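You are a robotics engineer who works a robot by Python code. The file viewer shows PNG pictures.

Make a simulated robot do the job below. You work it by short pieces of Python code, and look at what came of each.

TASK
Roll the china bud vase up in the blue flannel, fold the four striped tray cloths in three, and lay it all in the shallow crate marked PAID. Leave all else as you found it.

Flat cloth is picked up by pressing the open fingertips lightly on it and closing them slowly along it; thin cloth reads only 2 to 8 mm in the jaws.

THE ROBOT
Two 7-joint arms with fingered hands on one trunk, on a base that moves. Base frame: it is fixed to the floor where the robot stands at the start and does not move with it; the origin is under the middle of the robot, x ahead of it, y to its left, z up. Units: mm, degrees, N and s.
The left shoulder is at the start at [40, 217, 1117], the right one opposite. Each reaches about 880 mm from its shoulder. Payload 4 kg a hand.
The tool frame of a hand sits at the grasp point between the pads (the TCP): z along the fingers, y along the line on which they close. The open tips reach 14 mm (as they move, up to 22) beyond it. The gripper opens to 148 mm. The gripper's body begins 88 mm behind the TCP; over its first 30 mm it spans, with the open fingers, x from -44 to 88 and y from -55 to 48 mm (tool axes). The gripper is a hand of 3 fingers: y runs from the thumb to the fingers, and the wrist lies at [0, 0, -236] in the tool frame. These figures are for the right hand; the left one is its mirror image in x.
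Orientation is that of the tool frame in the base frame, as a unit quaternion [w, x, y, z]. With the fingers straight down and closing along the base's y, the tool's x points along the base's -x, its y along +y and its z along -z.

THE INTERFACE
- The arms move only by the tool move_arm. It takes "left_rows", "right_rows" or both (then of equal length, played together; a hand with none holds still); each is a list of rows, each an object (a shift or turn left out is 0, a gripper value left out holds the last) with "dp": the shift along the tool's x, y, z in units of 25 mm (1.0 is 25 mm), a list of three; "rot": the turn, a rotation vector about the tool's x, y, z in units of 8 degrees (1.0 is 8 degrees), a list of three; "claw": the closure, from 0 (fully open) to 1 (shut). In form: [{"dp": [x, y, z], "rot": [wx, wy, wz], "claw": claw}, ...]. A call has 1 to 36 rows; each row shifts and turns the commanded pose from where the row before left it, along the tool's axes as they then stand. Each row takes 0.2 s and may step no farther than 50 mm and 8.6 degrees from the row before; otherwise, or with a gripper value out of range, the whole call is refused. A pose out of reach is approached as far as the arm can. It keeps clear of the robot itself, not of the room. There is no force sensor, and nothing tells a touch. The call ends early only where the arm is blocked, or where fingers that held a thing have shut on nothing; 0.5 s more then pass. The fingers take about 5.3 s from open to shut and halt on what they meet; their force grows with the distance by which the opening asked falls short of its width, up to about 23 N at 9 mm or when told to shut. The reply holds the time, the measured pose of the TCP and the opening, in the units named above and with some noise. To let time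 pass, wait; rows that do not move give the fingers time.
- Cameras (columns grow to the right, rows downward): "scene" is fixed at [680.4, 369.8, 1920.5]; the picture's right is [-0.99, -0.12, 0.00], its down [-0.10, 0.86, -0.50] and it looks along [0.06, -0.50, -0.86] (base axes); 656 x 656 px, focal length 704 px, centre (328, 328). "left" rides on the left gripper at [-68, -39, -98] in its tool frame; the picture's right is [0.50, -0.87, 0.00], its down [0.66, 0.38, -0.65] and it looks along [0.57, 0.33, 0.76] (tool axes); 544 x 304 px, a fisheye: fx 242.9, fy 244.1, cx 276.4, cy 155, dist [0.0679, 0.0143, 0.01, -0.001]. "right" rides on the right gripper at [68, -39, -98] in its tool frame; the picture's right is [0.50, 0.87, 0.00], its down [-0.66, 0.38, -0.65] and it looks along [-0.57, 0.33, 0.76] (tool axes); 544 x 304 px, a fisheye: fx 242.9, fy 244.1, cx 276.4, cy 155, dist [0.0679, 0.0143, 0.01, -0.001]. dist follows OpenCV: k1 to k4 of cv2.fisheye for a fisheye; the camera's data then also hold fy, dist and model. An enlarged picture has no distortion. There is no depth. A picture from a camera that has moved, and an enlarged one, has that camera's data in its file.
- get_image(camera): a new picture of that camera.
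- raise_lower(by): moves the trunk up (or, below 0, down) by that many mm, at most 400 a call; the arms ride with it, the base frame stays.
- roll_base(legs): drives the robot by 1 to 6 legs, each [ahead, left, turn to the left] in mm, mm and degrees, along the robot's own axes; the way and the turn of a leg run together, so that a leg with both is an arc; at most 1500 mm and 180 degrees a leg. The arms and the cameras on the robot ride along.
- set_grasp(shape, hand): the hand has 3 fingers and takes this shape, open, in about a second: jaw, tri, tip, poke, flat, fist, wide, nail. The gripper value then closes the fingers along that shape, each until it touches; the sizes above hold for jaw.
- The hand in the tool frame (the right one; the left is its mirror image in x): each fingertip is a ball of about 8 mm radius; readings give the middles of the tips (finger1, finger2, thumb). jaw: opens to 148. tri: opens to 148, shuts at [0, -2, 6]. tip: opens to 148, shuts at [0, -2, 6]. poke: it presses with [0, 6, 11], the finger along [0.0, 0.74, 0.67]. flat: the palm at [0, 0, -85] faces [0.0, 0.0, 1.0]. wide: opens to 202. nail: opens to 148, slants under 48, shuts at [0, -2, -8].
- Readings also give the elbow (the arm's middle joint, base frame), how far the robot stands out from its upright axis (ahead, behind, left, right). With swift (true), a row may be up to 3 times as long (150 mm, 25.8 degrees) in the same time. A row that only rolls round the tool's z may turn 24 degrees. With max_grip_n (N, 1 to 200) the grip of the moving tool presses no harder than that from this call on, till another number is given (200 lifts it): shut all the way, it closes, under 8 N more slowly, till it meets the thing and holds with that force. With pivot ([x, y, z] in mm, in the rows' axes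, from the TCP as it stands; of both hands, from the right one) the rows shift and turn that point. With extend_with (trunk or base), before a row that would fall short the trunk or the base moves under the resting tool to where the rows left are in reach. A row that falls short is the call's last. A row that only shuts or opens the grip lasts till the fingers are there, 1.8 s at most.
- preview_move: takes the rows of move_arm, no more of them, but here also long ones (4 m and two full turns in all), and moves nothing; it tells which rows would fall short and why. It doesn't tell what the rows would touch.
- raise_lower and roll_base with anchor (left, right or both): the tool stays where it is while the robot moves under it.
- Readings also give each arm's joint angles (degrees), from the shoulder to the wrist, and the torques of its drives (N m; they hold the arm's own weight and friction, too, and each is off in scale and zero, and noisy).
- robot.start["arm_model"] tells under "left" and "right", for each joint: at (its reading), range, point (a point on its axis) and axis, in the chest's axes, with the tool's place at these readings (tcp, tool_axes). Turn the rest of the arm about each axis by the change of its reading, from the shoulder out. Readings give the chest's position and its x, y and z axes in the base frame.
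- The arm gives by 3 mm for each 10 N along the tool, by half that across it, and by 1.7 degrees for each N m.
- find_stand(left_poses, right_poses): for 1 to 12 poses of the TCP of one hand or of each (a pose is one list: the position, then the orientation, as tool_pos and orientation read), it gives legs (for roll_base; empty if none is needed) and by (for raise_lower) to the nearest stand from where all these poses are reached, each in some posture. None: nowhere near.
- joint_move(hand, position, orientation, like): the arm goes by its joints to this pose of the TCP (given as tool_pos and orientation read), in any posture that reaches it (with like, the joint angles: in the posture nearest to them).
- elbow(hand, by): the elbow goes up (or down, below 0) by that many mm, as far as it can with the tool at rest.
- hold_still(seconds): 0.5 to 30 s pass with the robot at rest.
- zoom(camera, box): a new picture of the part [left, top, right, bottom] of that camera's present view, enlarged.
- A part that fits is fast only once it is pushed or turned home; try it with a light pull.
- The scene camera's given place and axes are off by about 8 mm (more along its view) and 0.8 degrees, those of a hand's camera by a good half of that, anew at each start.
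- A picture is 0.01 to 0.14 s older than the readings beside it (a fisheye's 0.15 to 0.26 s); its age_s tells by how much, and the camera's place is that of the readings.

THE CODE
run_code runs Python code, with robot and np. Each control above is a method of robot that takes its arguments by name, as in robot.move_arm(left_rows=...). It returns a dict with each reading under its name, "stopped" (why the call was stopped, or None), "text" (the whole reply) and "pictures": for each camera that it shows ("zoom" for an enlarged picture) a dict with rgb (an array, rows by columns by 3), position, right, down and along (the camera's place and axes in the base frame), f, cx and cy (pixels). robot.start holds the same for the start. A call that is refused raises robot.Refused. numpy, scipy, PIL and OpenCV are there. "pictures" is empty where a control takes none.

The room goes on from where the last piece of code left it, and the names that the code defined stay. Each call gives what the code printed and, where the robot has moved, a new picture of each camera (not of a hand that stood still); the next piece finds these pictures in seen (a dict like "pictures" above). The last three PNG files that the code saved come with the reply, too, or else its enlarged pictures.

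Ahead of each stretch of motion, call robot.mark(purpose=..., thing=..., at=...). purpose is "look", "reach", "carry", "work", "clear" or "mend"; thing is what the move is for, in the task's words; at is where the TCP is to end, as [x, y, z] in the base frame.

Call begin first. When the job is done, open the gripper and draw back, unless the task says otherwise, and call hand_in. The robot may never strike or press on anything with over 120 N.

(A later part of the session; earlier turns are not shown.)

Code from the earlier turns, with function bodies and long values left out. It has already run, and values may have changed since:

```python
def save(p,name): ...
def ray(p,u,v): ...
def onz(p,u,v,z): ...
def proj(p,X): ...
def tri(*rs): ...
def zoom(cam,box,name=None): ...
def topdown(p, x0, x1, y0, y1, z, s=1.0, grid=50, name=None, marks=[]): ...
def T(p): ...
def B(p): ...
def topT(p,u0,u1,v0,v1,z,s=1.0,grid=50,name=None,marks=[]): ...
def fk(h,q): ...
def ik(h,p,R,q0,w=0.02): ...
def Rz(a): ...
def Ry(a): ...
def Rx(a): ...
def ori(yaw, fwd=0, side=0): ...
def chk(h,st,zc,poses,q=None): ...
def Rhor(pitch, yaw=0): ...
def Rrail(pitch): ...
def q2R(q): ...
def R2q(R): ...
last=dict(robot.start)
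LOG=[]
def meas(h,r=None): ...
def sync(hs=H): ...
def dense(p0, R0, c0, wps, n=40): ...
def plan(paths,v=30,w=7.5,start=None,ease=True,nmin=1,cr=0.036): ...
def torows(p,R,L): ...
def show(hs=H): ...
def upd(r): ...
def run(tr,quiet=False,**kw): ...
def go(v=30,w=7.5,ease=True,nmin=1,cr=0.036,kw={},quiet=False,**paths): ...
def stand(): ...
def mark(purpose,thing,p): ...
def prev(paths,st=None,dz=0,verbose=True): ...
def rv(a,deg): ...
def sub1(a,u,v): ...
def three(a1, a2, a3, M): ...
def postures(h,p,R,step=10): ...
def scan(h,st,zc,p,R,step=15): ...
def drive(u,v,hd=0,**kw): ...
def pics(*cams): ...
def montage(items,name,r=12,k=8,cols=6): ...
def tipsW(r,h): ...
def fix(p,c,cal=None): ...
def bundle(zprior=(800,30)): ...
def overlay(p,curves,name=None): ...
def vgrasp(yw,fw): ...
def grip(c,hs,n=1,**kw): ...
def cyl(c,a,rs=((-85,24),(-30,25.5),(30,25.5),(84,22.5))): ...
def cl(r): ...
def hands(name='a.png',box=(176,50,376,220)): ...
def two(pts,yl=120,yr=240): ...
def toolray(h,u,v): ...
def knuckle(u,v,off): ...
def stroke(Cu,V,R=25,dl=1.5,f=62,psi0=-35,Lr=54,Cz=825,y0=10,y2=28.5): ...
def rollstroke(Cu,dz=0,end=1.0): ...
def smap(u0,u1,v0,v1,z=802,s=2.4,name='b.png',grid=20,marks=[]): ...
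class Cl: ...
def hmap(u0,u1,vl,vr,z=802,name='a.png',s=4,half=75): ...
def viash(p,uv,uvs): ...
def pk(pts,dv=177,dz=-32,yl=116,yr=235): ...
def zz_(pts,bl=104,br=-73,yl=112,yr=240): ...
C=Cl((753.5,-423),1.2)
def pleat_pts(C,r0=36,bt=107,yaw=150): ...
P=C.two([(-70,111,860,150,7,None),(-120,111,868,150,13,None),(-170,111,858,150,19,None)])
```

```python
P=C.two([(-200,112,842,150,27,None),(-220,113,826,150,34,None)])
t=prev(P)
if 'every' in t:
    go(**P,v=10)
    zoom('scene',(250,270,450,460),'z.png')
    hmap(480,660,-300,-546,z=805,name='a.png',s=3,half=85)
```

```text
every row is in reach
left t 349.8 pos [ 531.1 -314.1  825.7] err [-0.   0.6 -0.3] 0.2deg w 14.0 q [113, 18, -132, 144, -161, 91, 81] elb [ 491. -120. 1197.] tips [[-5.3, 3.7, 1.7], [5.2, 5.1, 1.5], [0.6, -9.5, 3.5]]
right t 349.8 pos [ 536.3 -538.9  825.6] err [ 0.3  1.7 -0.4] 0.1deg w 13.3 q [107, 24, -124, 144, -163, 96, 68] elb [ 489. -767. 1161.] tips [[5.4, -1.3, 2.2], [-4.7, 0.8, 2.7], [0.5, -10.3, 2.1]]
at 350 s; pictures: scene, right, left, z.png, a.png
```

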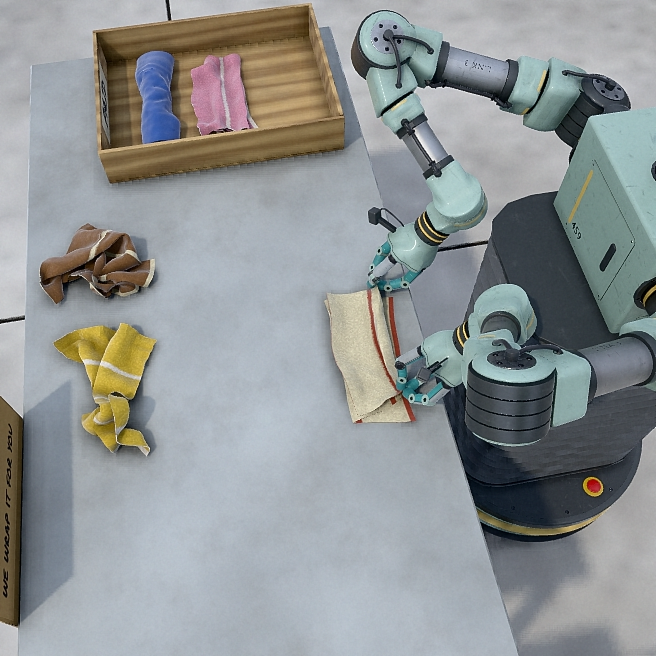

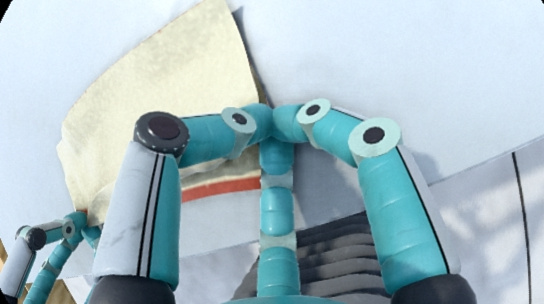

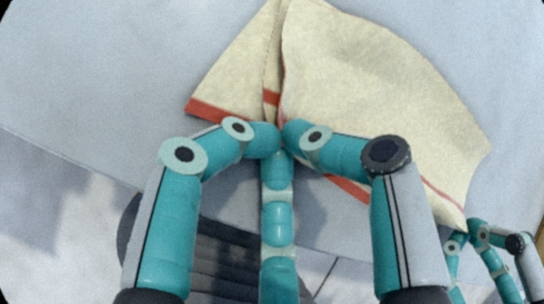

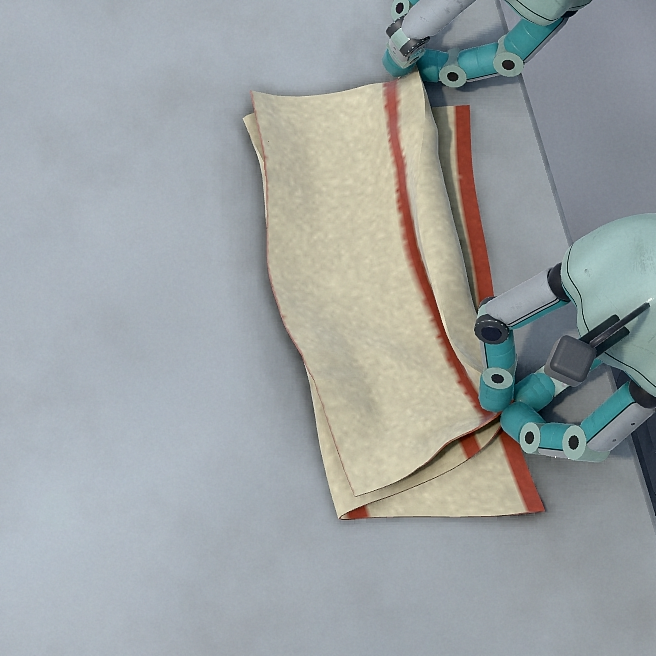

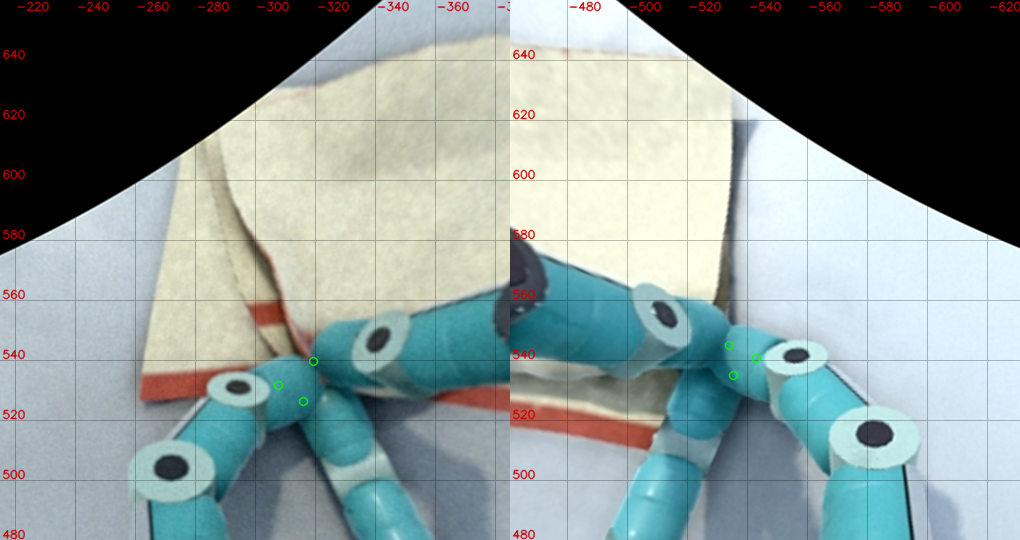

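```python
smap(470,700,-600,-240,803,3,'m.png')
```

```text
at 350 s; pictures: m.png
```

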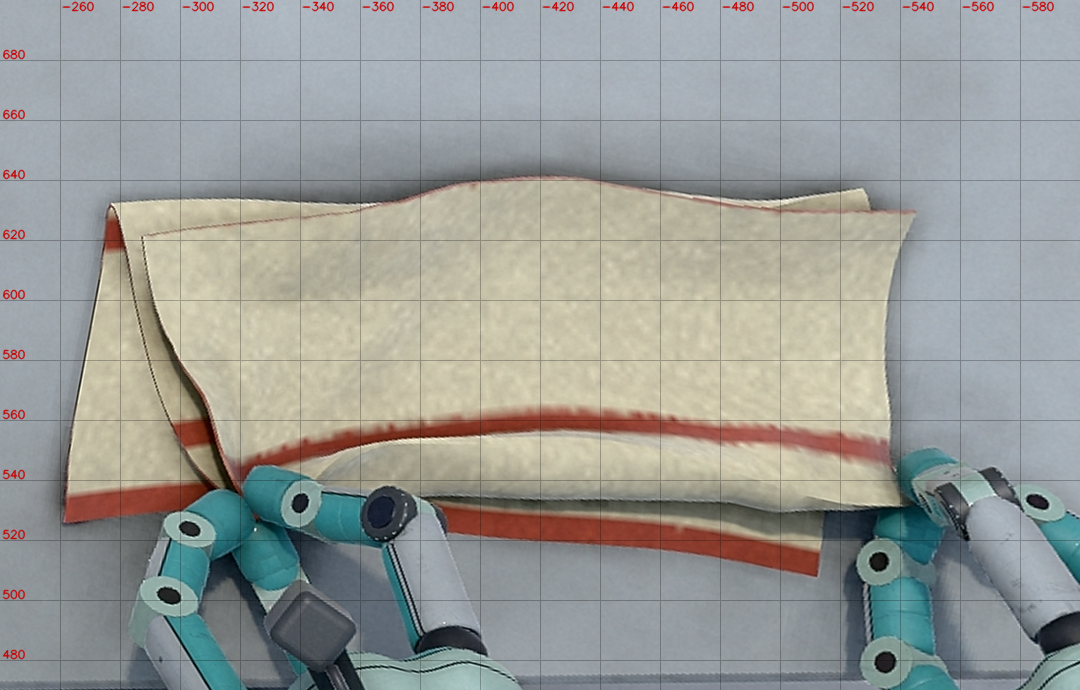

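```python
C2=Cl((534,-409),-4)
P=C2.two([(0,113,830,150,34,None),(-2,114,824,150,34,None)])
mark('work','cream tray cloth (fold in three)',P['left'][-1][0])
go(**P,v=7)
P=C2.two([(-8,121,833,150,34,24)])
mark('clear','cream tray cloth',P['left'][-1][0])
go(**P,cr=0.05,ease=False)
P=C2.two([(-6,124,860,150,28,28),(30,110,875,135,14,36)])
go(**P,v=16,cr=0.05)
smap(470,700,-600,-240,803,3,'m.png')
zoom('scene',(250,270,450,460),'z.png')
```

```text
left t 351.5 pos [ 540.9 -295.   823.9] err [ 0.9  0.2 -0.1] 0.3deg w 14.0 q [112, 25, -132, 144, -163, 86, 72] elb [ 479.  -73. 1186.] tips [[-5.3, 3.7, 1.7], [5.2, 5.1, 1.5], [0.6, -9.5, 3.5]]
right t 351.5 pos [ 524.1 -521.   824. ] err [0.  1.6 0. ] 0.2deg w 13.3 q [105, 18, -122, 143, -162, 103, 74] elb [ 502. -728. 1158.] tips [[5.4, -1.3, 2.2], [-4.7, 0.8, 2.7], [0.5, -10.3, 2.1]]
left t 353.3 pos [ 541.8 -294.2  825.1] err [ 7.3 -6.5 -7.9] 0.3deg w 9.1 q [112, 26, -132, 144, -163, 86, 72] elb [ 478.  -71. 1187.] tips [[-10.0, 5.5, 5.5], [10.2, 5.4, 6.2], [-0.1, -9.9, 4.9]]
right t 353.3 pos [ 521.7 -523.8  827.4] err [ 4.1  5.3 -5.6] 0.2deg w 13.6 q [106, 18, -122, 144, -162, 104, 74] elb [ 501. -731. 1160.] tips [[11.8, 7.3, 6.5], [-12.5, 8.2, 5.9], [0.0, -15.0, 5.7]]
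left t 355.6 pos [ 579.2 -308.1  867.3] err [ 7.6 -6.8 -7.7] 0.2deg w 54.9 q [122, 26, -128, 122, -109, 65, 25] elb [ 456.  -72. 1241.] tips [[-30.7, 18.3, 6.4], [31.0, 17.3, 6.5], [-0.1, -35.4, 6.0]]
right t 355.6 pos [ 560.1 -515.3  869.3] err [ 3.8  5.6 -5.7] 0.3deg w 55.6 q [112, 25, -112, 123, -120, 84, 32] elb [ 477. -775. 1194.] tips [[30.8, 17.5, 6.2], [-31.8, 17.3, 6.0], [-0.4, -36.7, 6.2]]
at 356 s; pictures: scene, right, left, m.png, z.png
```

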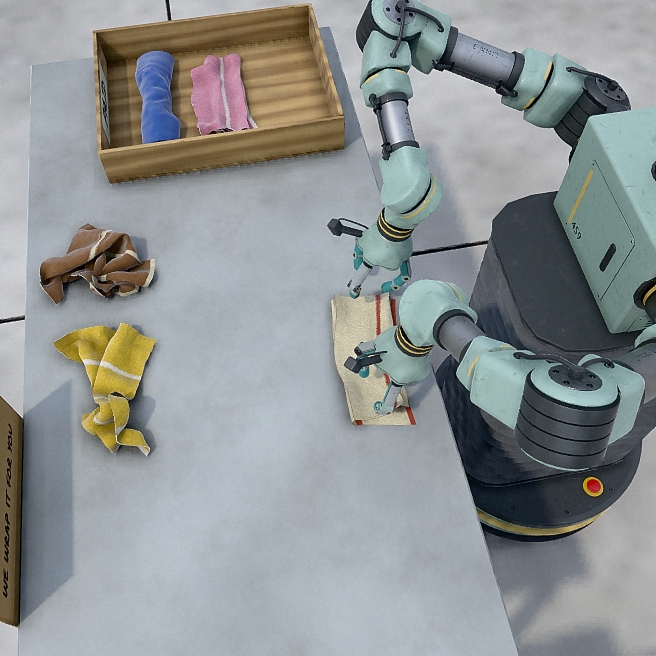

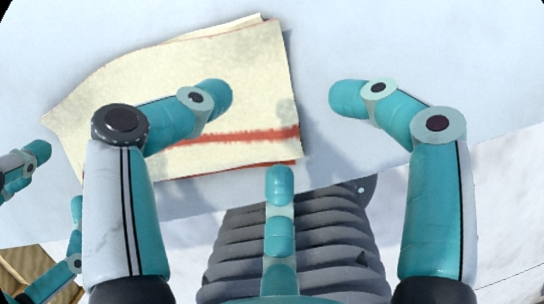

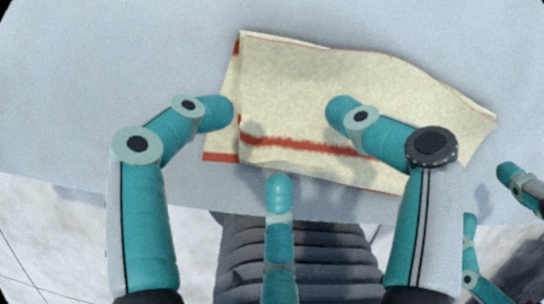

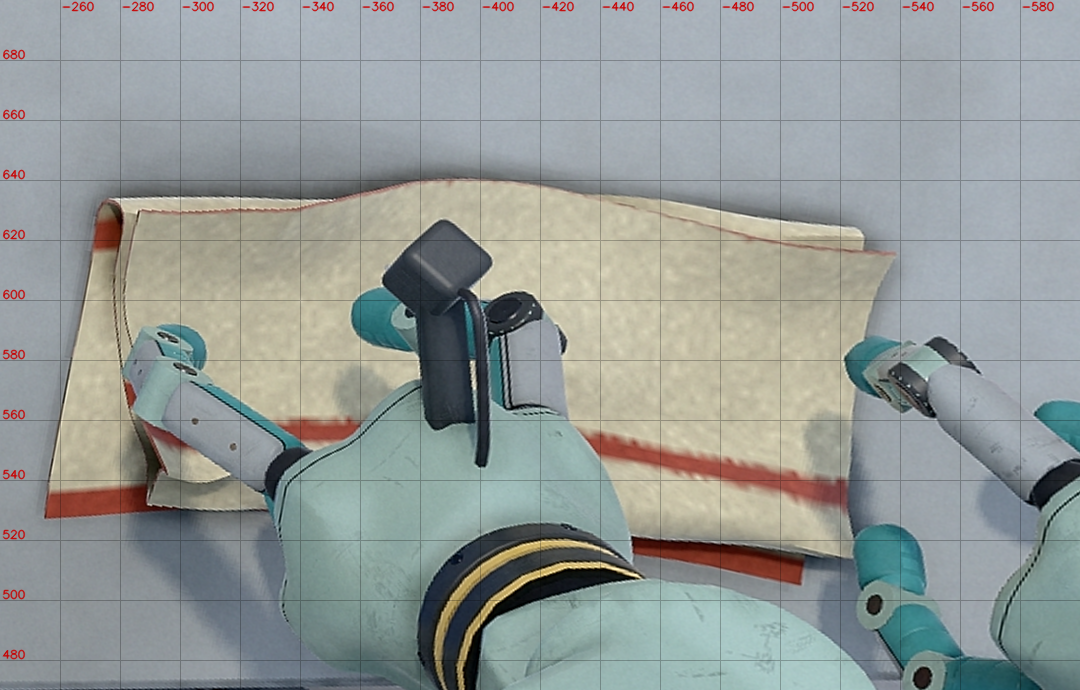

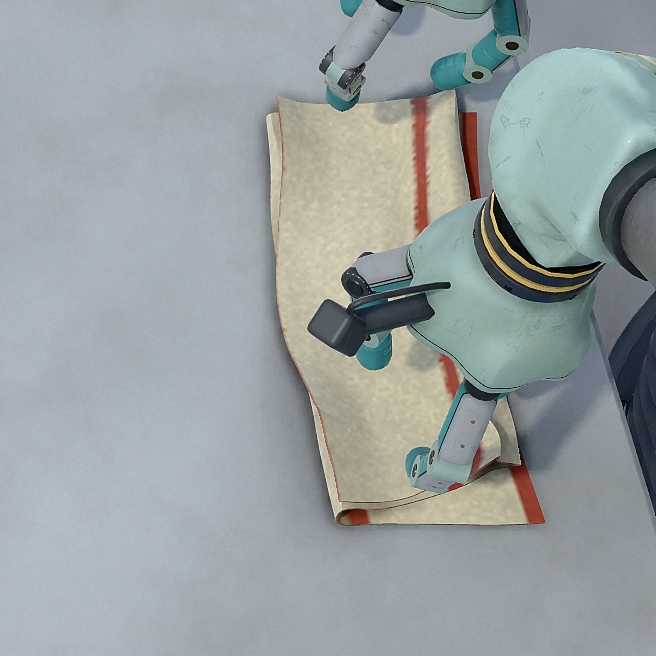

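```python
print(type(LOG),len(LOG))
for x in LOG[-3:]:
    print(str(x if not isinstance(x,dict) else x.get('text'))[:900]); print('--')
print(last.keys())
```

```text
<class 'list'> 116
time: 351.5
left_tool_pos: [602.8, -127.1, 823.9]
left_orientation: [0.267, -0.569, 0.769, -0.117]
left_grip_width: 14.0
left_shape: jaw
left_fingertips: [[-5.3, 3.7, 1.7], [5.2, 5.1, 1.5], [0.6, -9.5, 3.5]]
left_joint angles: [112.0, 25.4, -132.3, 144.4, -163.1, 86.5, 72.3]
left_joint torques: [13.76, -1.14, 4.16, -0.02, -0.51, 0.14, 0.1]
left_elbow: [480.0, 68.0, 1186.0]
right_tool_pos: [651.7, -348.4, 824.0]
right_orientation: [-0.174, 0.877, -0.382, 0.235]
right_grip_width: 13.3
right_shape: jaw
right_fingertips: [[5.4, -1.3, 2.2], [-4.7, 0.8, 2.7], [0.5, -10.3, 2.1]]
right_joint angles: [105.4, 17.5, -122.0, 143.3, -161.8, 103.3, 73.8]
right_joint torques: [13.54, -0.77, 4.56, 0.95, -0.26, 0.47, 0.33]
right_elbow: [690.0, -553.0, 1158.0]
left joints allow a turn about the tool's z of: [260.0, -110.0]
right joints allow a turn about the tool's z of: [100.0, -280.0]
trunk travel left 
--
time: 353.3
left_tool_pos: [603.5, -126.1, 825.1]
left_orientation: [0.267, -0.569, 0.769, -0.117]
left_grip_width: 9.1
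left_shape: jaw
left_fingertips: [[-10.0, 5.5, 5.5], [10.2, 5.4, 6.2], [-0.1, -9.9, 4.9]]
left_joint angles: [112.2, 25.7, -132.2, 144.3, -162.8, 86.2, 71.9]
left_joint torques: [14.39, -1.16, 4.49, 0.04, -0.38, 0.1, 0.07]
left_elbow: [478.0, 69.0, 1187.0]
left hand out of reach, approached as far as the arm can: row 2 (row 2: joint 4, 5 at its end (1 is at the shoulder); short by 5.0 mm and 0.0 degrees)
right_tool_pos: [650.2, -351.8, 827.4]
right_orientation: [-0.174, 0.877, -0.382, 0.235]
right_grip_width: 13.6
right_shape: jaw
right_fingertips: [[11.8, 7.3, 6.5], [-12.5, 8.2, 5.9], [0.0, -15.0, 5.7]]
right_joint angles: [105.9, 18.0, -121.8, 144.1, -161.6, 103.6, 73.8]
right_joint torques: [13.77, -0.43, 4.85, 0.58, -0.18, 0.36, 0.24]
right_elbow: [690.0, -556.0, 11
--
time: 355.6
left_tool_pos: [643.3, -128.7, 867.3]
left_orientation: [0.117, -0.48, 0.869, -0.035]
left_grip_width: 54.9
left_shape: jaw
left_fingertips: [[-30.7, 18.3, 6.4], [31.0, 17.3, 6.5], [-0.1, -35.4, 6.0]]
left_joint angles: [121.6, 25.8, -127.7, 121.6, -109.3, 65.1, 24.8]
left_joint torques: [15.3, -1.19, 4.86, -1.51, -0.26, -0.11, 0.07]
left_elbow: [457.0, 62.0, 1241.0]
right_tool_pos: [684.5, -332.6, 869.3]
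right_orientation: [-0.06, 0.953, -0.278, 0.108]
right_grip_width: 55.6
right_shape: jaw
right_fingertips: [[30.8, 17.5, 6.2], [-31.8, 17.3, 6.0], [-0.4, -36.7, 6.2]]
right_joint angles: [111.6, 25.4, -112.3, 123.2, -119.5, 84.5, 31.9]
right_joint torques: [14.69, -0.89, 6.8, -0.65, -0.12, 0.15, 0.31]
right_elbow: [679.0, -605.0, 1194.0]
left joints allow a turn about the tool's z of: [200.0, -190.0]
right joints allow a turn about the tool's z of: [180.0, -210.0]
trunk trav
--
dict_keys(['stopped', 'text', 'time', 'left_tool_pos', 'left_orientation', 'left_grip_width', 'left_shape', 'left_fingertips', 'left_joint angles', 'left_joint torques', 'left_elbow', 'right_tool_pos', 'right_orientation', 'right_grip_width', 'right_shape', 'right_fingertips', 'right_joint angles', 'right_joint torques', 'right_elbow', 'trunk travel left (down, up)', 'robot x, y, heading', 'stands out', 'chest position', 'chest axes', 'pictures', 'arm_model', "left joints allow a turn about the tool's z of", "right joints allow a turn about the tool's z of", 'stopped in row 5 (left hand)', 'left hand out of reach, approached as far as the arm can'])
at 356 s; pictures: none, as the robot has not moved
```

```python
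_upd0=upd
def upd(r,*a,**k):
    x=_upd0(r,*a,**k)
    if 'out of reach' in r.get('text',''):
        i=r['text'].find('out of reach'); msg=r['text'][max(0,i-12):i+200]
        sync(); raise RuntimeError('SHORT: '+msg)
    return x
sync()
C=Cl((629,-419),-3.5)
P=C.two([(-25,84,840,120,0,32)])
mark('reach','cream tray cloth (folded)',C.p(-25,84,810))
go(**P,v=14)
hmap(520,680,-320,-520,z=806,name='a.png',s=3,half=75)
```

```text
left t 357.4 pos [ 608.8 -333.4  840.3] err [-0.4  0.2  0.3] 0.2deg w 46.5 q [114, 19, -126, 100, -90, 71, -15] elb [ 487. -115. 1207.] tips [[-26.6, 15.1, 6.4], [27.9, 15.9, 6.6], [0.2, -31.8, 6.2]]
right t 357.4 pos [ 598.8 -501.4  839.1] err [-0.1 -0.1 -0.9] 0.4deg w 46.9 q [106, 21, -113, 101, -102, 83, -6] elb [ 495. -748. 1165.] tips [[28.4, 16.1, 4.9], [-28.3, 16.0, 5.9], [0.0, -32.6, 5.9]]
at 357 s; pictures: scene, right, left, a.png
```

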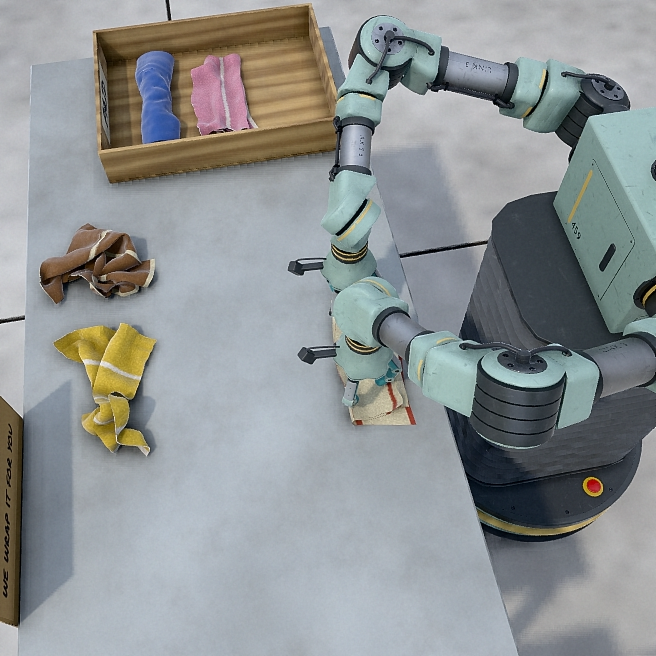

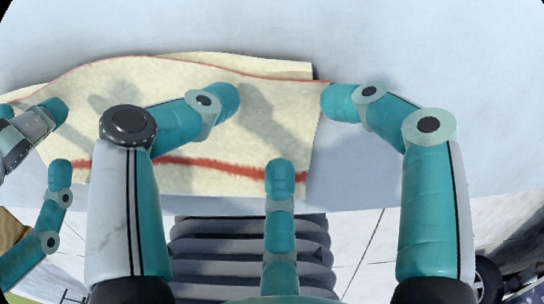

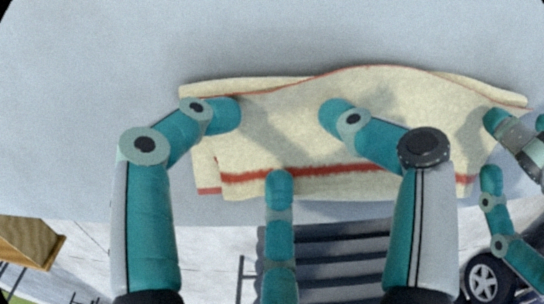

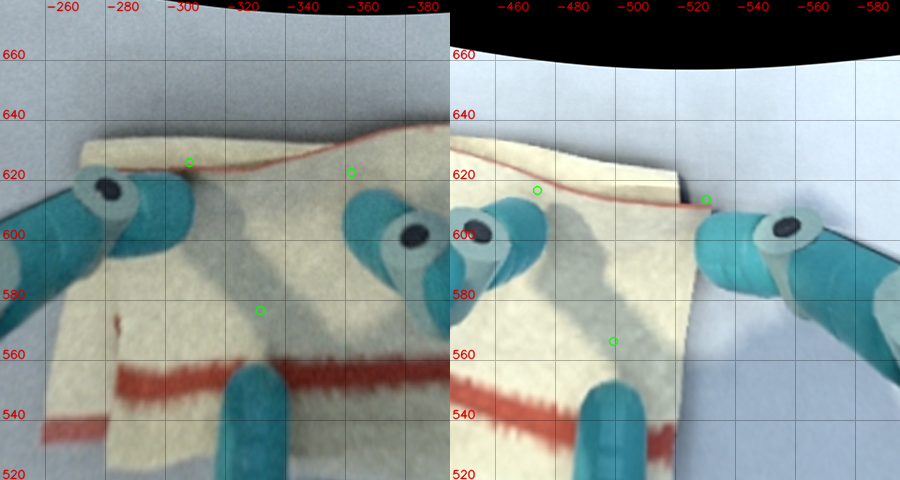

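```python
C=Cl((627,-403),-3.0)
P=C.two([(-29,82,830,120,0,32),(-29,82,810,120,0,32)])
mark('reach','cream tray cloth (folded)',P['left'][-1][0])
go(**P,v=8)
P=C.two([(-27,73,811,120,0,14)])
go(**P,cr=0.03,ease=False)
hands('h.png',box=(146,30,406,250))
```

```text
left t 359.5 pos [ 601.7 -319.8  816.4] err [-0.6 -0.2  6.4] 0.3deg w 48.6 q [112, 20, -128, 102, -92, 68, -12] elb [ 489. -104. 1192.] tips [[-26.7, 14.5, 5.0], [27.8, 15.9, 4.9], [0.2, -31.4, 6.1]]
right t 359.5 pos [ 594.4 -483.   816.8] err [0.6 0.4 6.8] 0.6deg w 47.9 q [103, 18, -114, 100, -104, 82, -3] elb [ 503. -731. 1149.] tips [[27.3, 16.1, 4.9], [-28.3, 16.0, 5.9], [0.0, -32.6, 5.9]]
left t 361.9 pos [ 604.2 -329.3  813.7] err [ 0.4 -0.6  2.7] 0.2deg w 16.8 q [111, 19, -127, 101, -92, 68, -11] elb [ 492. -112. 1190.] tips [[-9.6, 4.5, 1.6], [8.5, 3.1, 2.1], [-0.2, -10.7, 2.5]]
right t 361.9 pos [ 597.4 -473.6  814. ] err [1.2 0.8 3. ] 0.5deg w 16.1 q [103, 17, -113, 99, -104, 81, -3] elb [ 505. -724. 1146.] tips [[8.9, 2.3, 2.5], [-8.2, 5.7, 1.3], [0.2, -9.9, 3.1]]
at 362 s; pictures: scene, right, left, h.png
```

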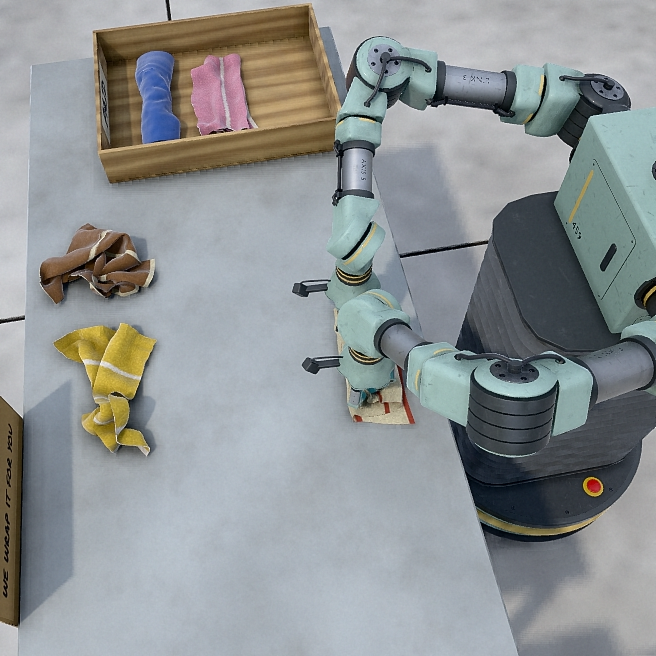

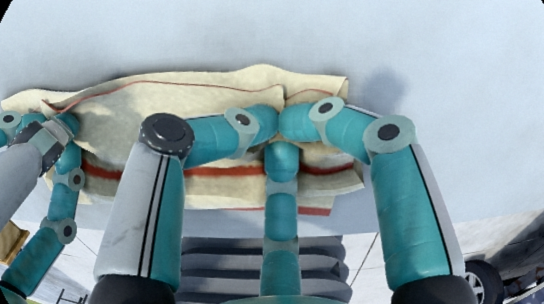

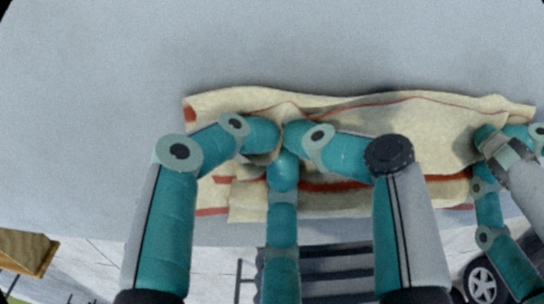

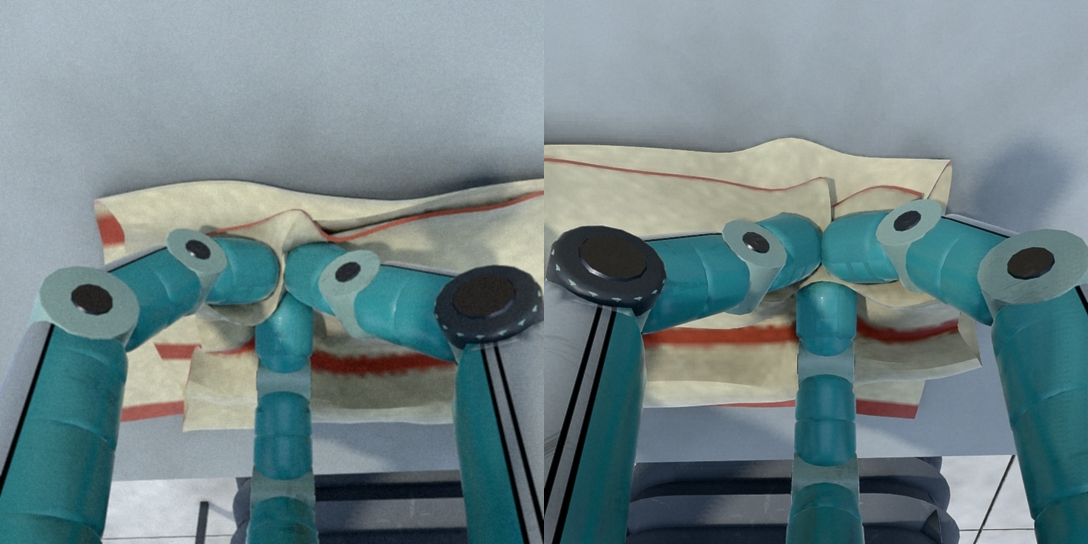

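```python
P=C.two([(-27,73,813,120,0,None)])
for h in P: P[h]=[(p,R,1) for p,R,c in P[h]]
go(**P,cr=0.04,ease=False)
P=C.two([(-27,73,842,120,0,None)])
mark('carry','cream tray cloth (folded)',P['left'][-1][0])
go(**P,v=10)
hands('h.png',box=(146,30,406,250))
zoom('scene',(300,330,430,460),'z.png')
```

```text
left t 362.8 pos [ 604.4 -329.2  814. ] err [ 0.5 -0.5  1. ] 0.3deg w 15.4 q [111, 19, -127, 101, -92, 69, -11] elb [ 492. -112. 1190.] tips [[-7.9, 4.0, 1.9], [7.4, 1.9, 1.7], [0.5, -9.2, 3.3]]
right t 362.8 pos [ 597.3 -473.5  814.4] err [1.1 1.  1.4] 0.4deg w 14.3 q [103, 17, -113, 99, -104, 82, -3] elb [ 506. -723. 1147.] tips [[7.8, 1.8, 1.7], [-7.0, 6.7, 2.4], [-0.3, -9.9, 2.8]]
left t 364.4 pos [ 603.7 -329.   841.4] err [-0.1 -0.3 -0.6] 0.3deg w 14.0 q [114, 20, -126, 101, -90, 72, -14] elb [ 484. -109. 1207.] tips [[-9.1, 5.4, 3.3], [7.0, 0.2, 1.3], [0.5, -9.2, 3.3]]
right t 364.4 pos [ 596.8 -474.3  840.7] err [ 0.6  0.2 -1.3] 0.2deg w 13.3 q [106, 17, -112, 99, -102, 84, -5] elb [ 502. -726. 1164.] tips [[6.7, -0.2, 1.5], [-5.9, 7.0, 2.0], [-0.6, -7.5, 2.5]]
at 364 s; pictures: scene, right, left, h.png, z.png
```

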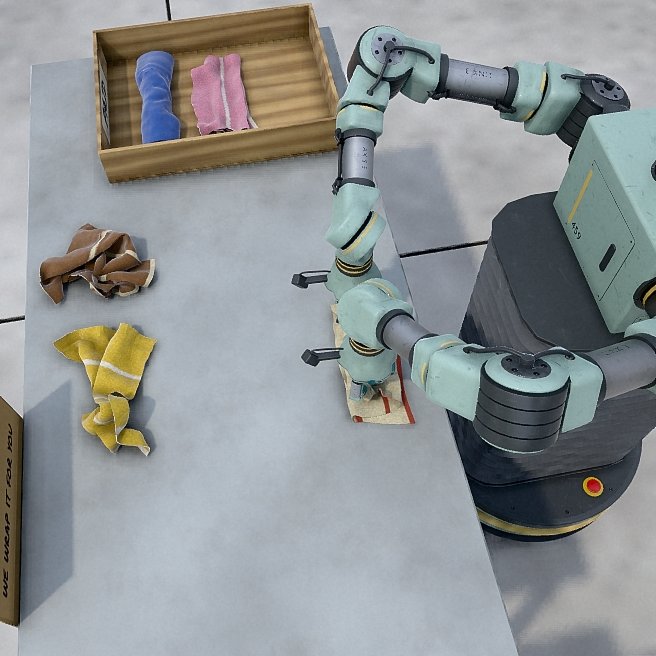

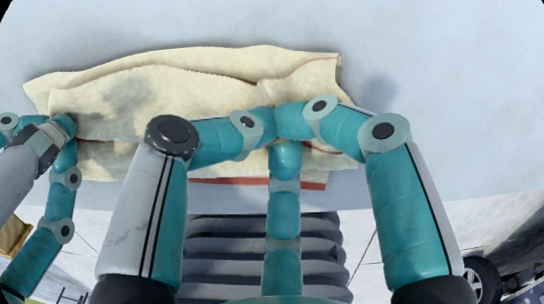

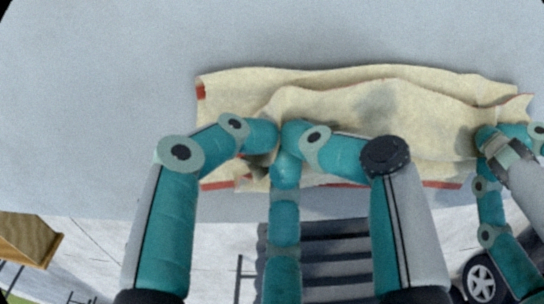

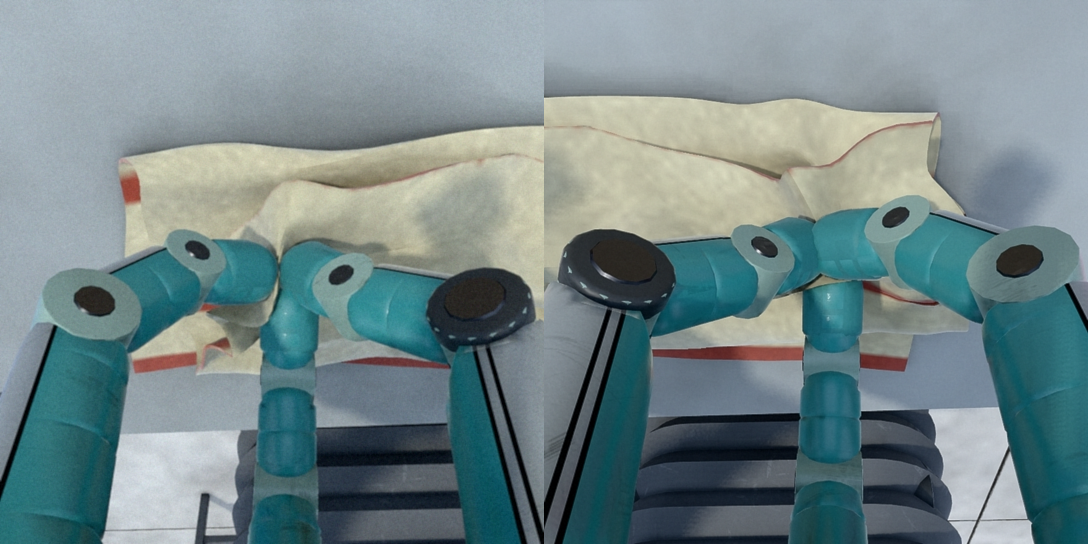

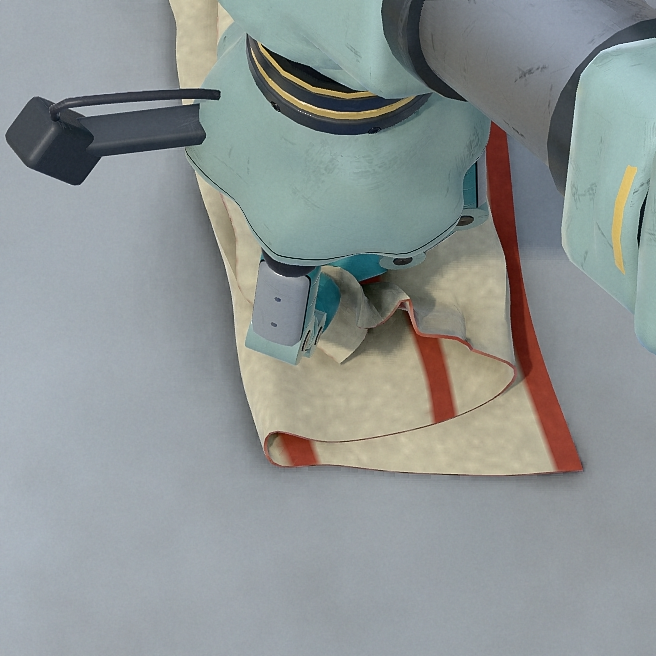

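```python
mark('mend','cream tray cloth (folded)',C.p(-20,86,816))
P=C.two([(-20,76,822,120,0,None),(-20,76,815,120,0,None)])
go(**P,v=9)
P=C.two([(-20,76,816,120,0,12),(-24,90,816.5,120,0,34)])
go(**P,cr=0.045,ease=False,v=6)
P=C.two([(-22,88,832,120,0,38),(-8,80,842,120,0,40)])
go(**P,v=10)
hmap(520,680,-320,-490,z=805,name='a.png',s=3,half=80)
zoom('scene',(300,330,430,460),'z.png')
```

```text
left t 365.7 pos [ 610.6 -325.8  818.3] err [-0.4  0.2  3.3] 0.2deg w 13.3 q [111, 20, -127, 100, -92, 70, -14] elb [ 491. -110. 1191.] tips [[-8.0, 5.3, 2.6], [7.0, 0.2, 1.3], [0.5, -9.2, 3.3]]
right t 365.7 pos [ 602.8 -477.7  815.2] err [-0.3  0.2  0.2] 0.2deg w 12.9 q [103, 17, -114, 98, -104, 82, -5] elb [ 505. -725. 1147.] tips [[6.8, -0.3, 1.0], [-6.2, 6.0, 2.6], [-0.6, -7.5, 2.5]]
left t 368.5 pos [ 607.7 -311.8  815.6] err [-0.   0.1 -0.9] 0.2deg w 35.0 q [112, 21, -129, 101, -91, 68, -14] elb [ 487. -100. 1194.] tips [[-8.1, 3.0, -3.7], [9.0, 2.7, -2.6], [0.1, -14.2, 0.1]]
right t 368.5 pos [ 598.9 -491.9  815.4] err [ 0.6 -0.3 -1.1] 0.3deg w 35.0 q [103, 20, -114, 100, -104, 82, -5] elb [ 502. -738. 1148.] tips [[8.2, 3.0, -2.8], [-8.5, 2.3, -2.6], [0.5, -13.2, -2.2]]
left t 370.2 pos [ 623.3 -322.5  841.6] err [ 0.1  0.2 -0.4] 0.2deg w 64.4 q [114, 19, -127, 97, -88, 72, -19] elb [ 486. -111. 1205.] tips [[-34.7, 20.2, 6.6], [34.6, 20.1, 6.1], [-0.4, -39.8, 6.2]]
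right t 370.2 pos [ 615.4 -482.4  840.8] err [ 0.6  0.1 -1.2] 0.3deg w 63.3 q [105, 18, -113, 95, -101, 84, -9] elb [ 501. -727. 1162.] tips [[33.8, 19.9, 5.3], [-34.4, 20.4, 6.0], [-0.1, -40.0, 6.0]]
at 370 s; pictures: scene, right, left, a.png, z.png
```

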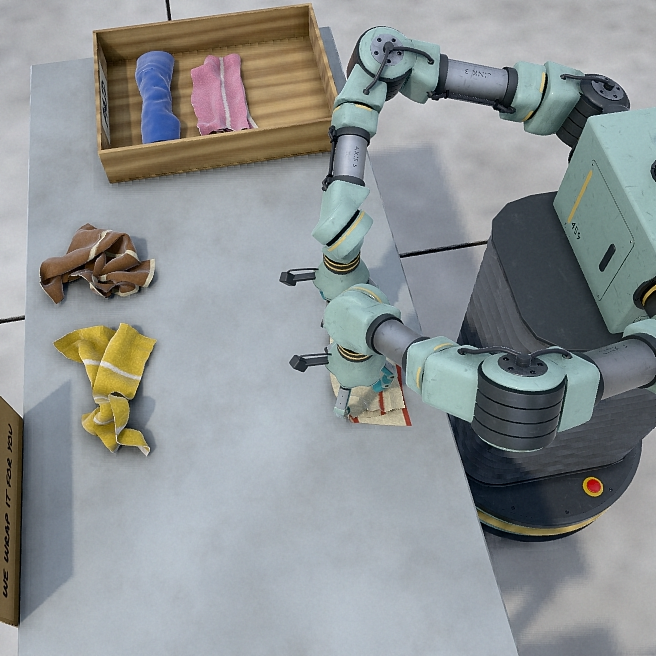

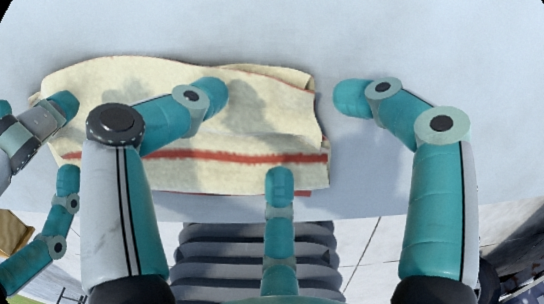

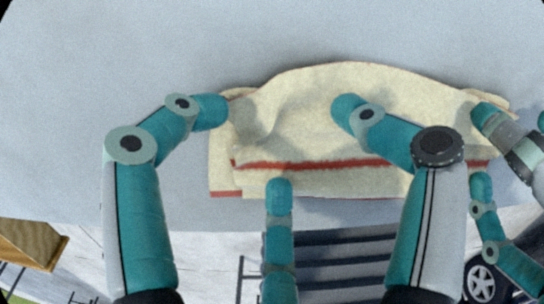

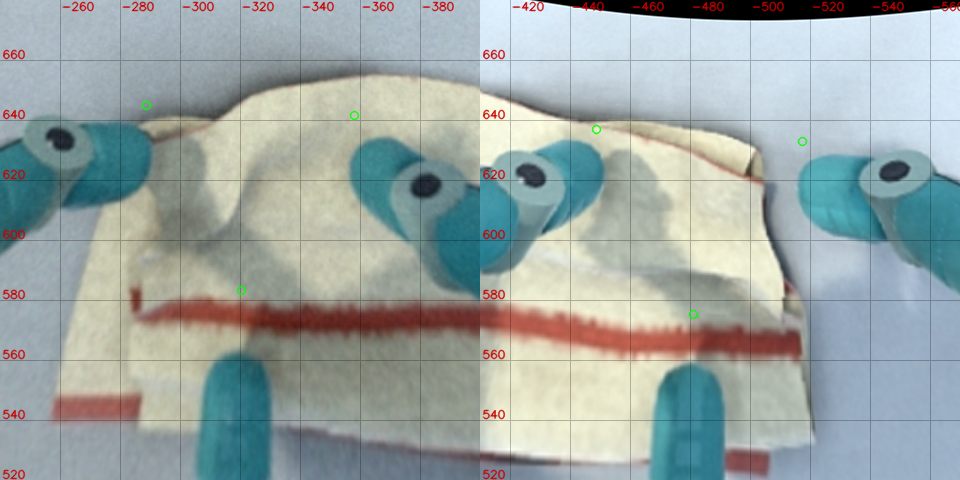

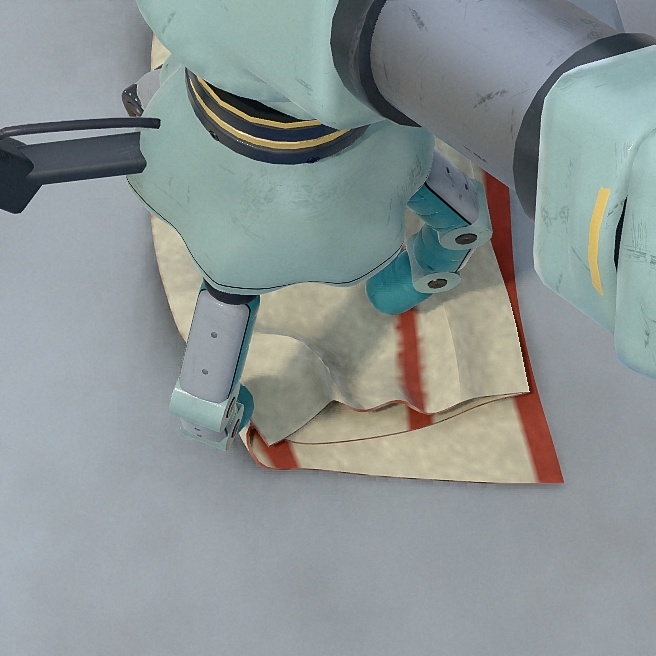

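```python
C=Cl((633.5,-395),-1.2)
P=C.two([(0,77,830,120,0,36),(0,77,811,120,0,36)])
mark('reach','cream tray cloth (folded)',P['left'][-1][0])
go(**P,v=8)
P=C.two([(-20,76,811.5,120,0,16)])
go(**P,cr=0.03,ease=False)
hands('h.png',box=(146,30,406,250))
```

```text
left t 372.2 pos [ 634.7 -318.1  815.2] err [-0.5 -0.1  4.2] 0.5deg w 57.7 q [110, 19, -128, 93, -89, 70, -18] elb [ 494. -114. 1183.] tips [[-30.2, 18.2, 6.5], [30.7, 17.6, 4.8], [1.1, -35.9, 5.4]]
right t 372.2 pos [ 631.3 -471.3  815.3] err [-0.6  0.7  4.3] 0.5deg w 56.0 q [102, 15, -114, 89, -101, 83, -13] elb [ 510. -708. 1141.] tips [[30.4, 18.2, 5.4], [-30.5, 18.0, 4.8], [-0.7, -35.7, 5.2]]
left t 374.9 pos [ 615.5 -319.1  813.3] err [ 0.4 -0.5  1.8] 0.3deg w 22.0 q [111, 20, -128, 99, -91, 69, -13] elb [ 491. -108. 1188.] tips [[-9.0, 5.3, 3.1], [9.7, 4.5, 1.0], [-0.6, -11.5, 1.7]]
right t 374.9 pos [ 612.7 -469.8  812.2] err [0.8 0.8 0.7] 0.1deg w 20.6 q [102, 16, -113, 94, -103, 82, -8] elb [ 508. -714. 1143.] tips [[9.1, 4.0, 2.2], [-9.1, 5.9, 0.7], [-0.4, -11.1, 2.9]]
at 375 s; pictures: scene, right, left, h.png
```

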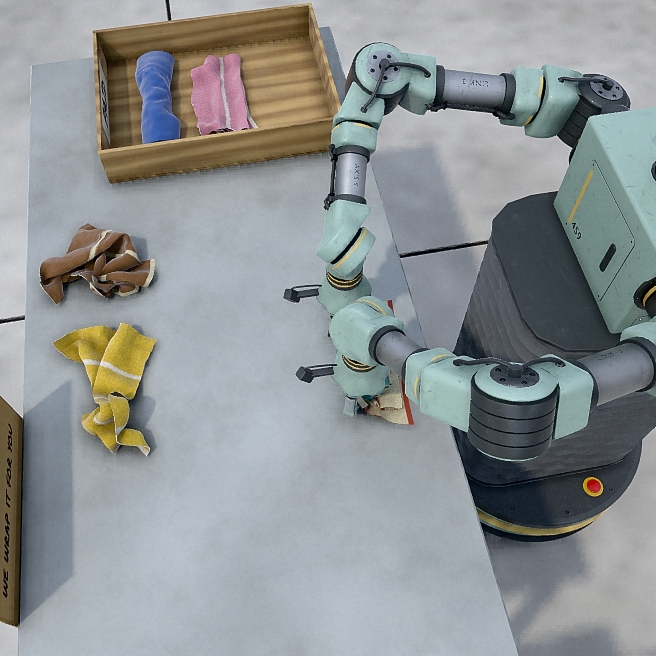

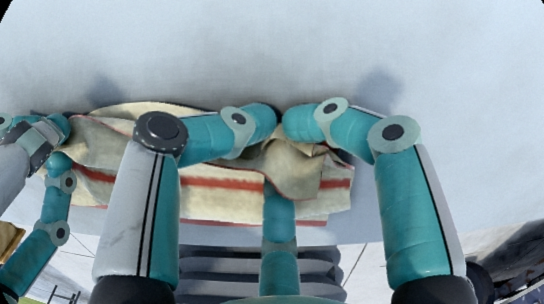

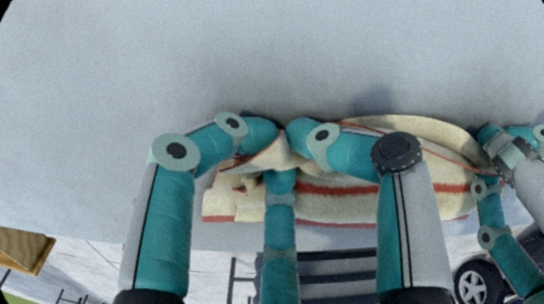

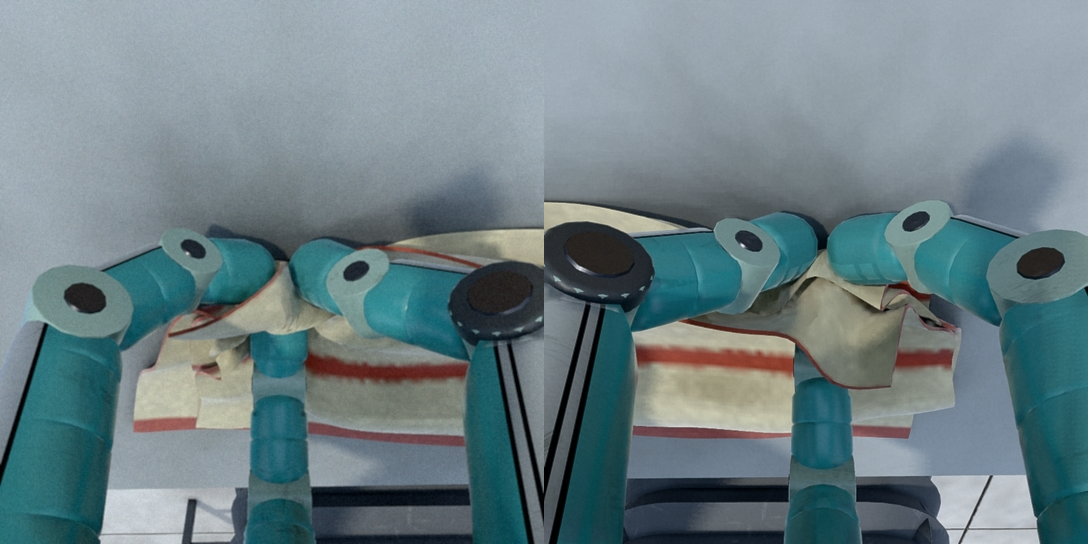

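```python
P=C.two([(-22,76,813,120,0,None)])
for h in P: P[h]=[(p,R,1) for p,R,c in P[h]]
go(**P,cr=0.04,ease=False)
P=C.two([(-22,76,850,120,0,None)])
mark('carry','cream tray cloth (folded)',P['left'][-1][0])
go(**P,v=10)
hands('h.png',box=(146,30,406,250))
zoom('scene',(300,330,430,460),'z.png')
```

```text
left t 376.0 pos [ 614. -319.  814.] err [ 0.9 -0.4  1. ] 0.2deg w 20.3 q [111, 20, -128, 99, -91, 69, -13] elb [ 490. -106. 1189.] tips [[-9.0, 5.3, 3.1], [8.8, 4.4, 2.6], [0.5, -12.5, 2.5]]
right t 376.0 pos [ 610.5 -470.2  813. ] err [0.6 0.3 0. ] 0.1deg w 18.5 q [102, 16, -113, 95, -103, 82, -8] elb [ 508. -715. 1144.] tips [[7.7, 5.3, 1.3], [-9.2, 5.4, 2.6], [-0.4, -11.1, 2.9]]
left t 377.8 pos [ 612.7 -318.8  848.9] err [-0.4 -0.3 -1.1] 0.4deg w 19.2 q [115, 21, -126, 100, -89, 72, -15] elb [ 482. -103. 1211.] tips [[-8.4, 4.8, 2.8], [8.8, 4.4, 2.6], [0.4, -11.0, 2.2]]
right t 377.8 pos [ 610.2 -469.9  848.8] err [ 0.3  0.7 -1.2] 0.2deg w 18.2 q [106, 16, -112, 95, -100, 85, -10] elb [ 503. -718. 1167.] tips [[7.7, 5.3, 1.3], [-9.6, 3.6, 2.8], [0.3, -9.9, 3.2]]
at 378 s; pictures: scene, right, left, h.png, z.png
```

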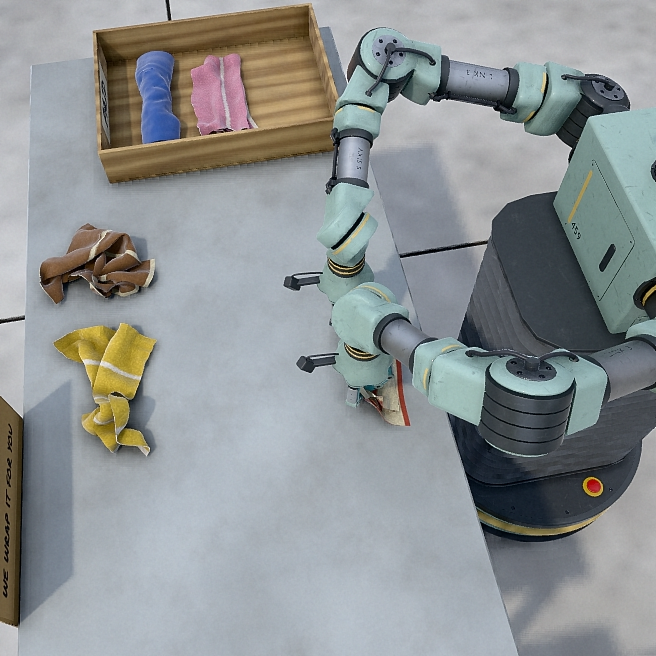

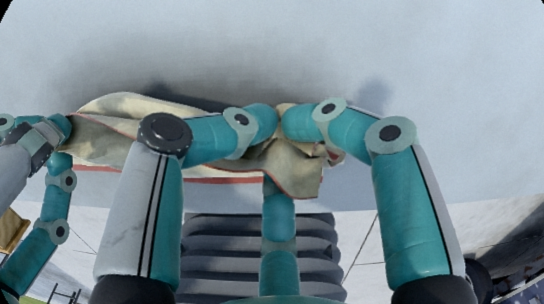

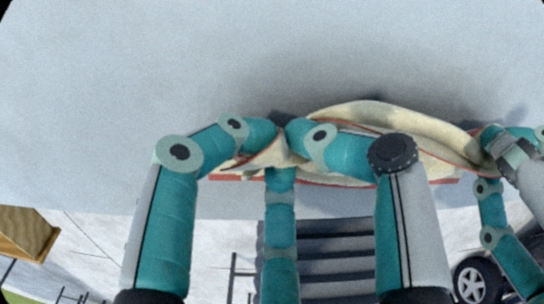

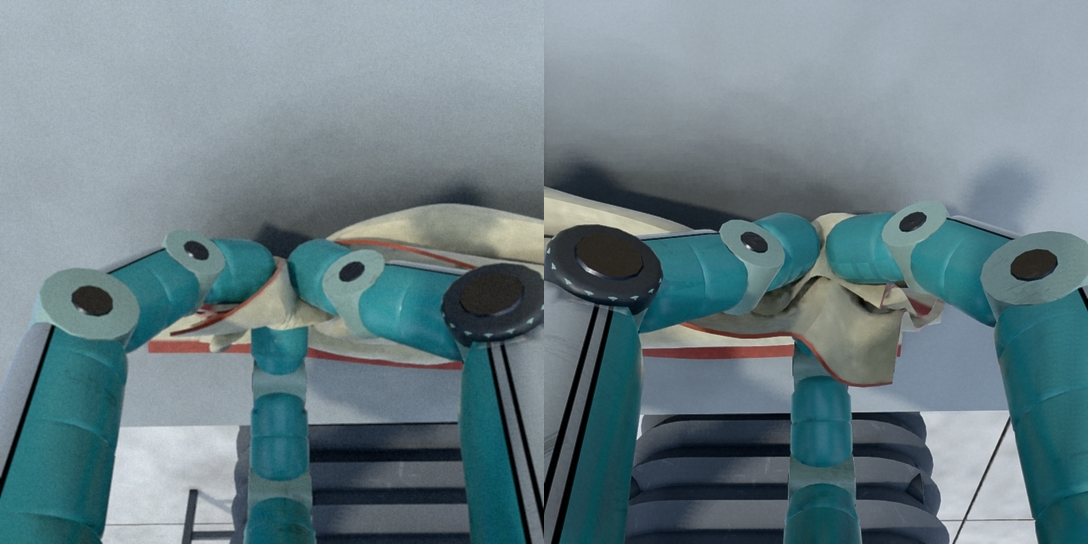

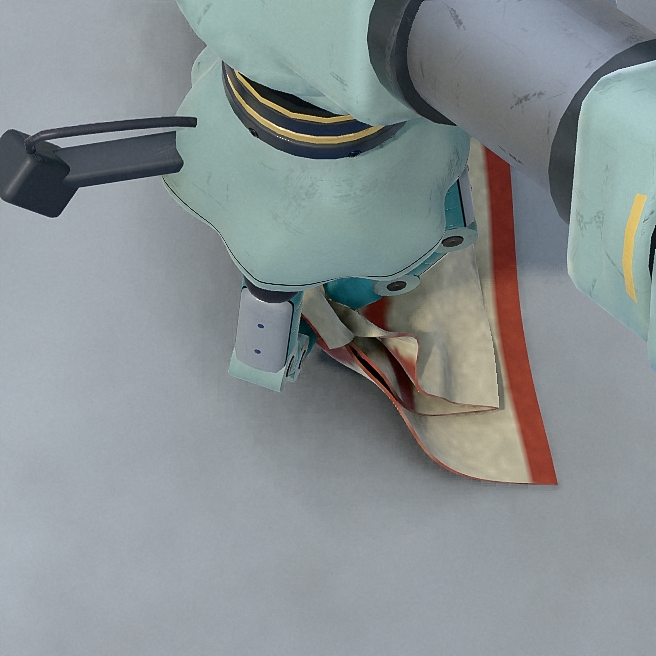

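```python
C=Cl((600,-426),0)
P=C.two([(10,76,920,120,0,None),(0,76,1020,120,0,None)])
mark('carry','cream tray cloth (folded)',np.array([655,-1016,828.]))
go(**P,v=25)
zoom('scene',(260,250,460,450),'z.png')
hands('h.png',box=(96,10,456,300))
```

```text
left t 380.0 pos [ 600.1 -350.4 1019.5] err [ 0.1 -0.4 -0.5] 0.5deg w 19.2 q [131, 17, -120, 92, -77, 92, -29] elb [ 435. -127. 1303.] tips [[-8.4, 4.8, 2.8], [8.3, 4.6, 1.7], [0.4, -11.0, 2.2]]
right t 380.0 pos [ 600.4 -501.2 1019. ] err [ 0.4  0.8 -1. ] 0.3deg w 17.8 q [124, 20, -109, 92, -89, 101, -27] elb [ 451. -740. 1270.] tips [[7.7, 5.3, 1.3], [-9.6, 3.6, 2.8], [0.3, -9.9, 3.2]]
at 380 s; pictures: scene, right, left, z.png, h.png
```

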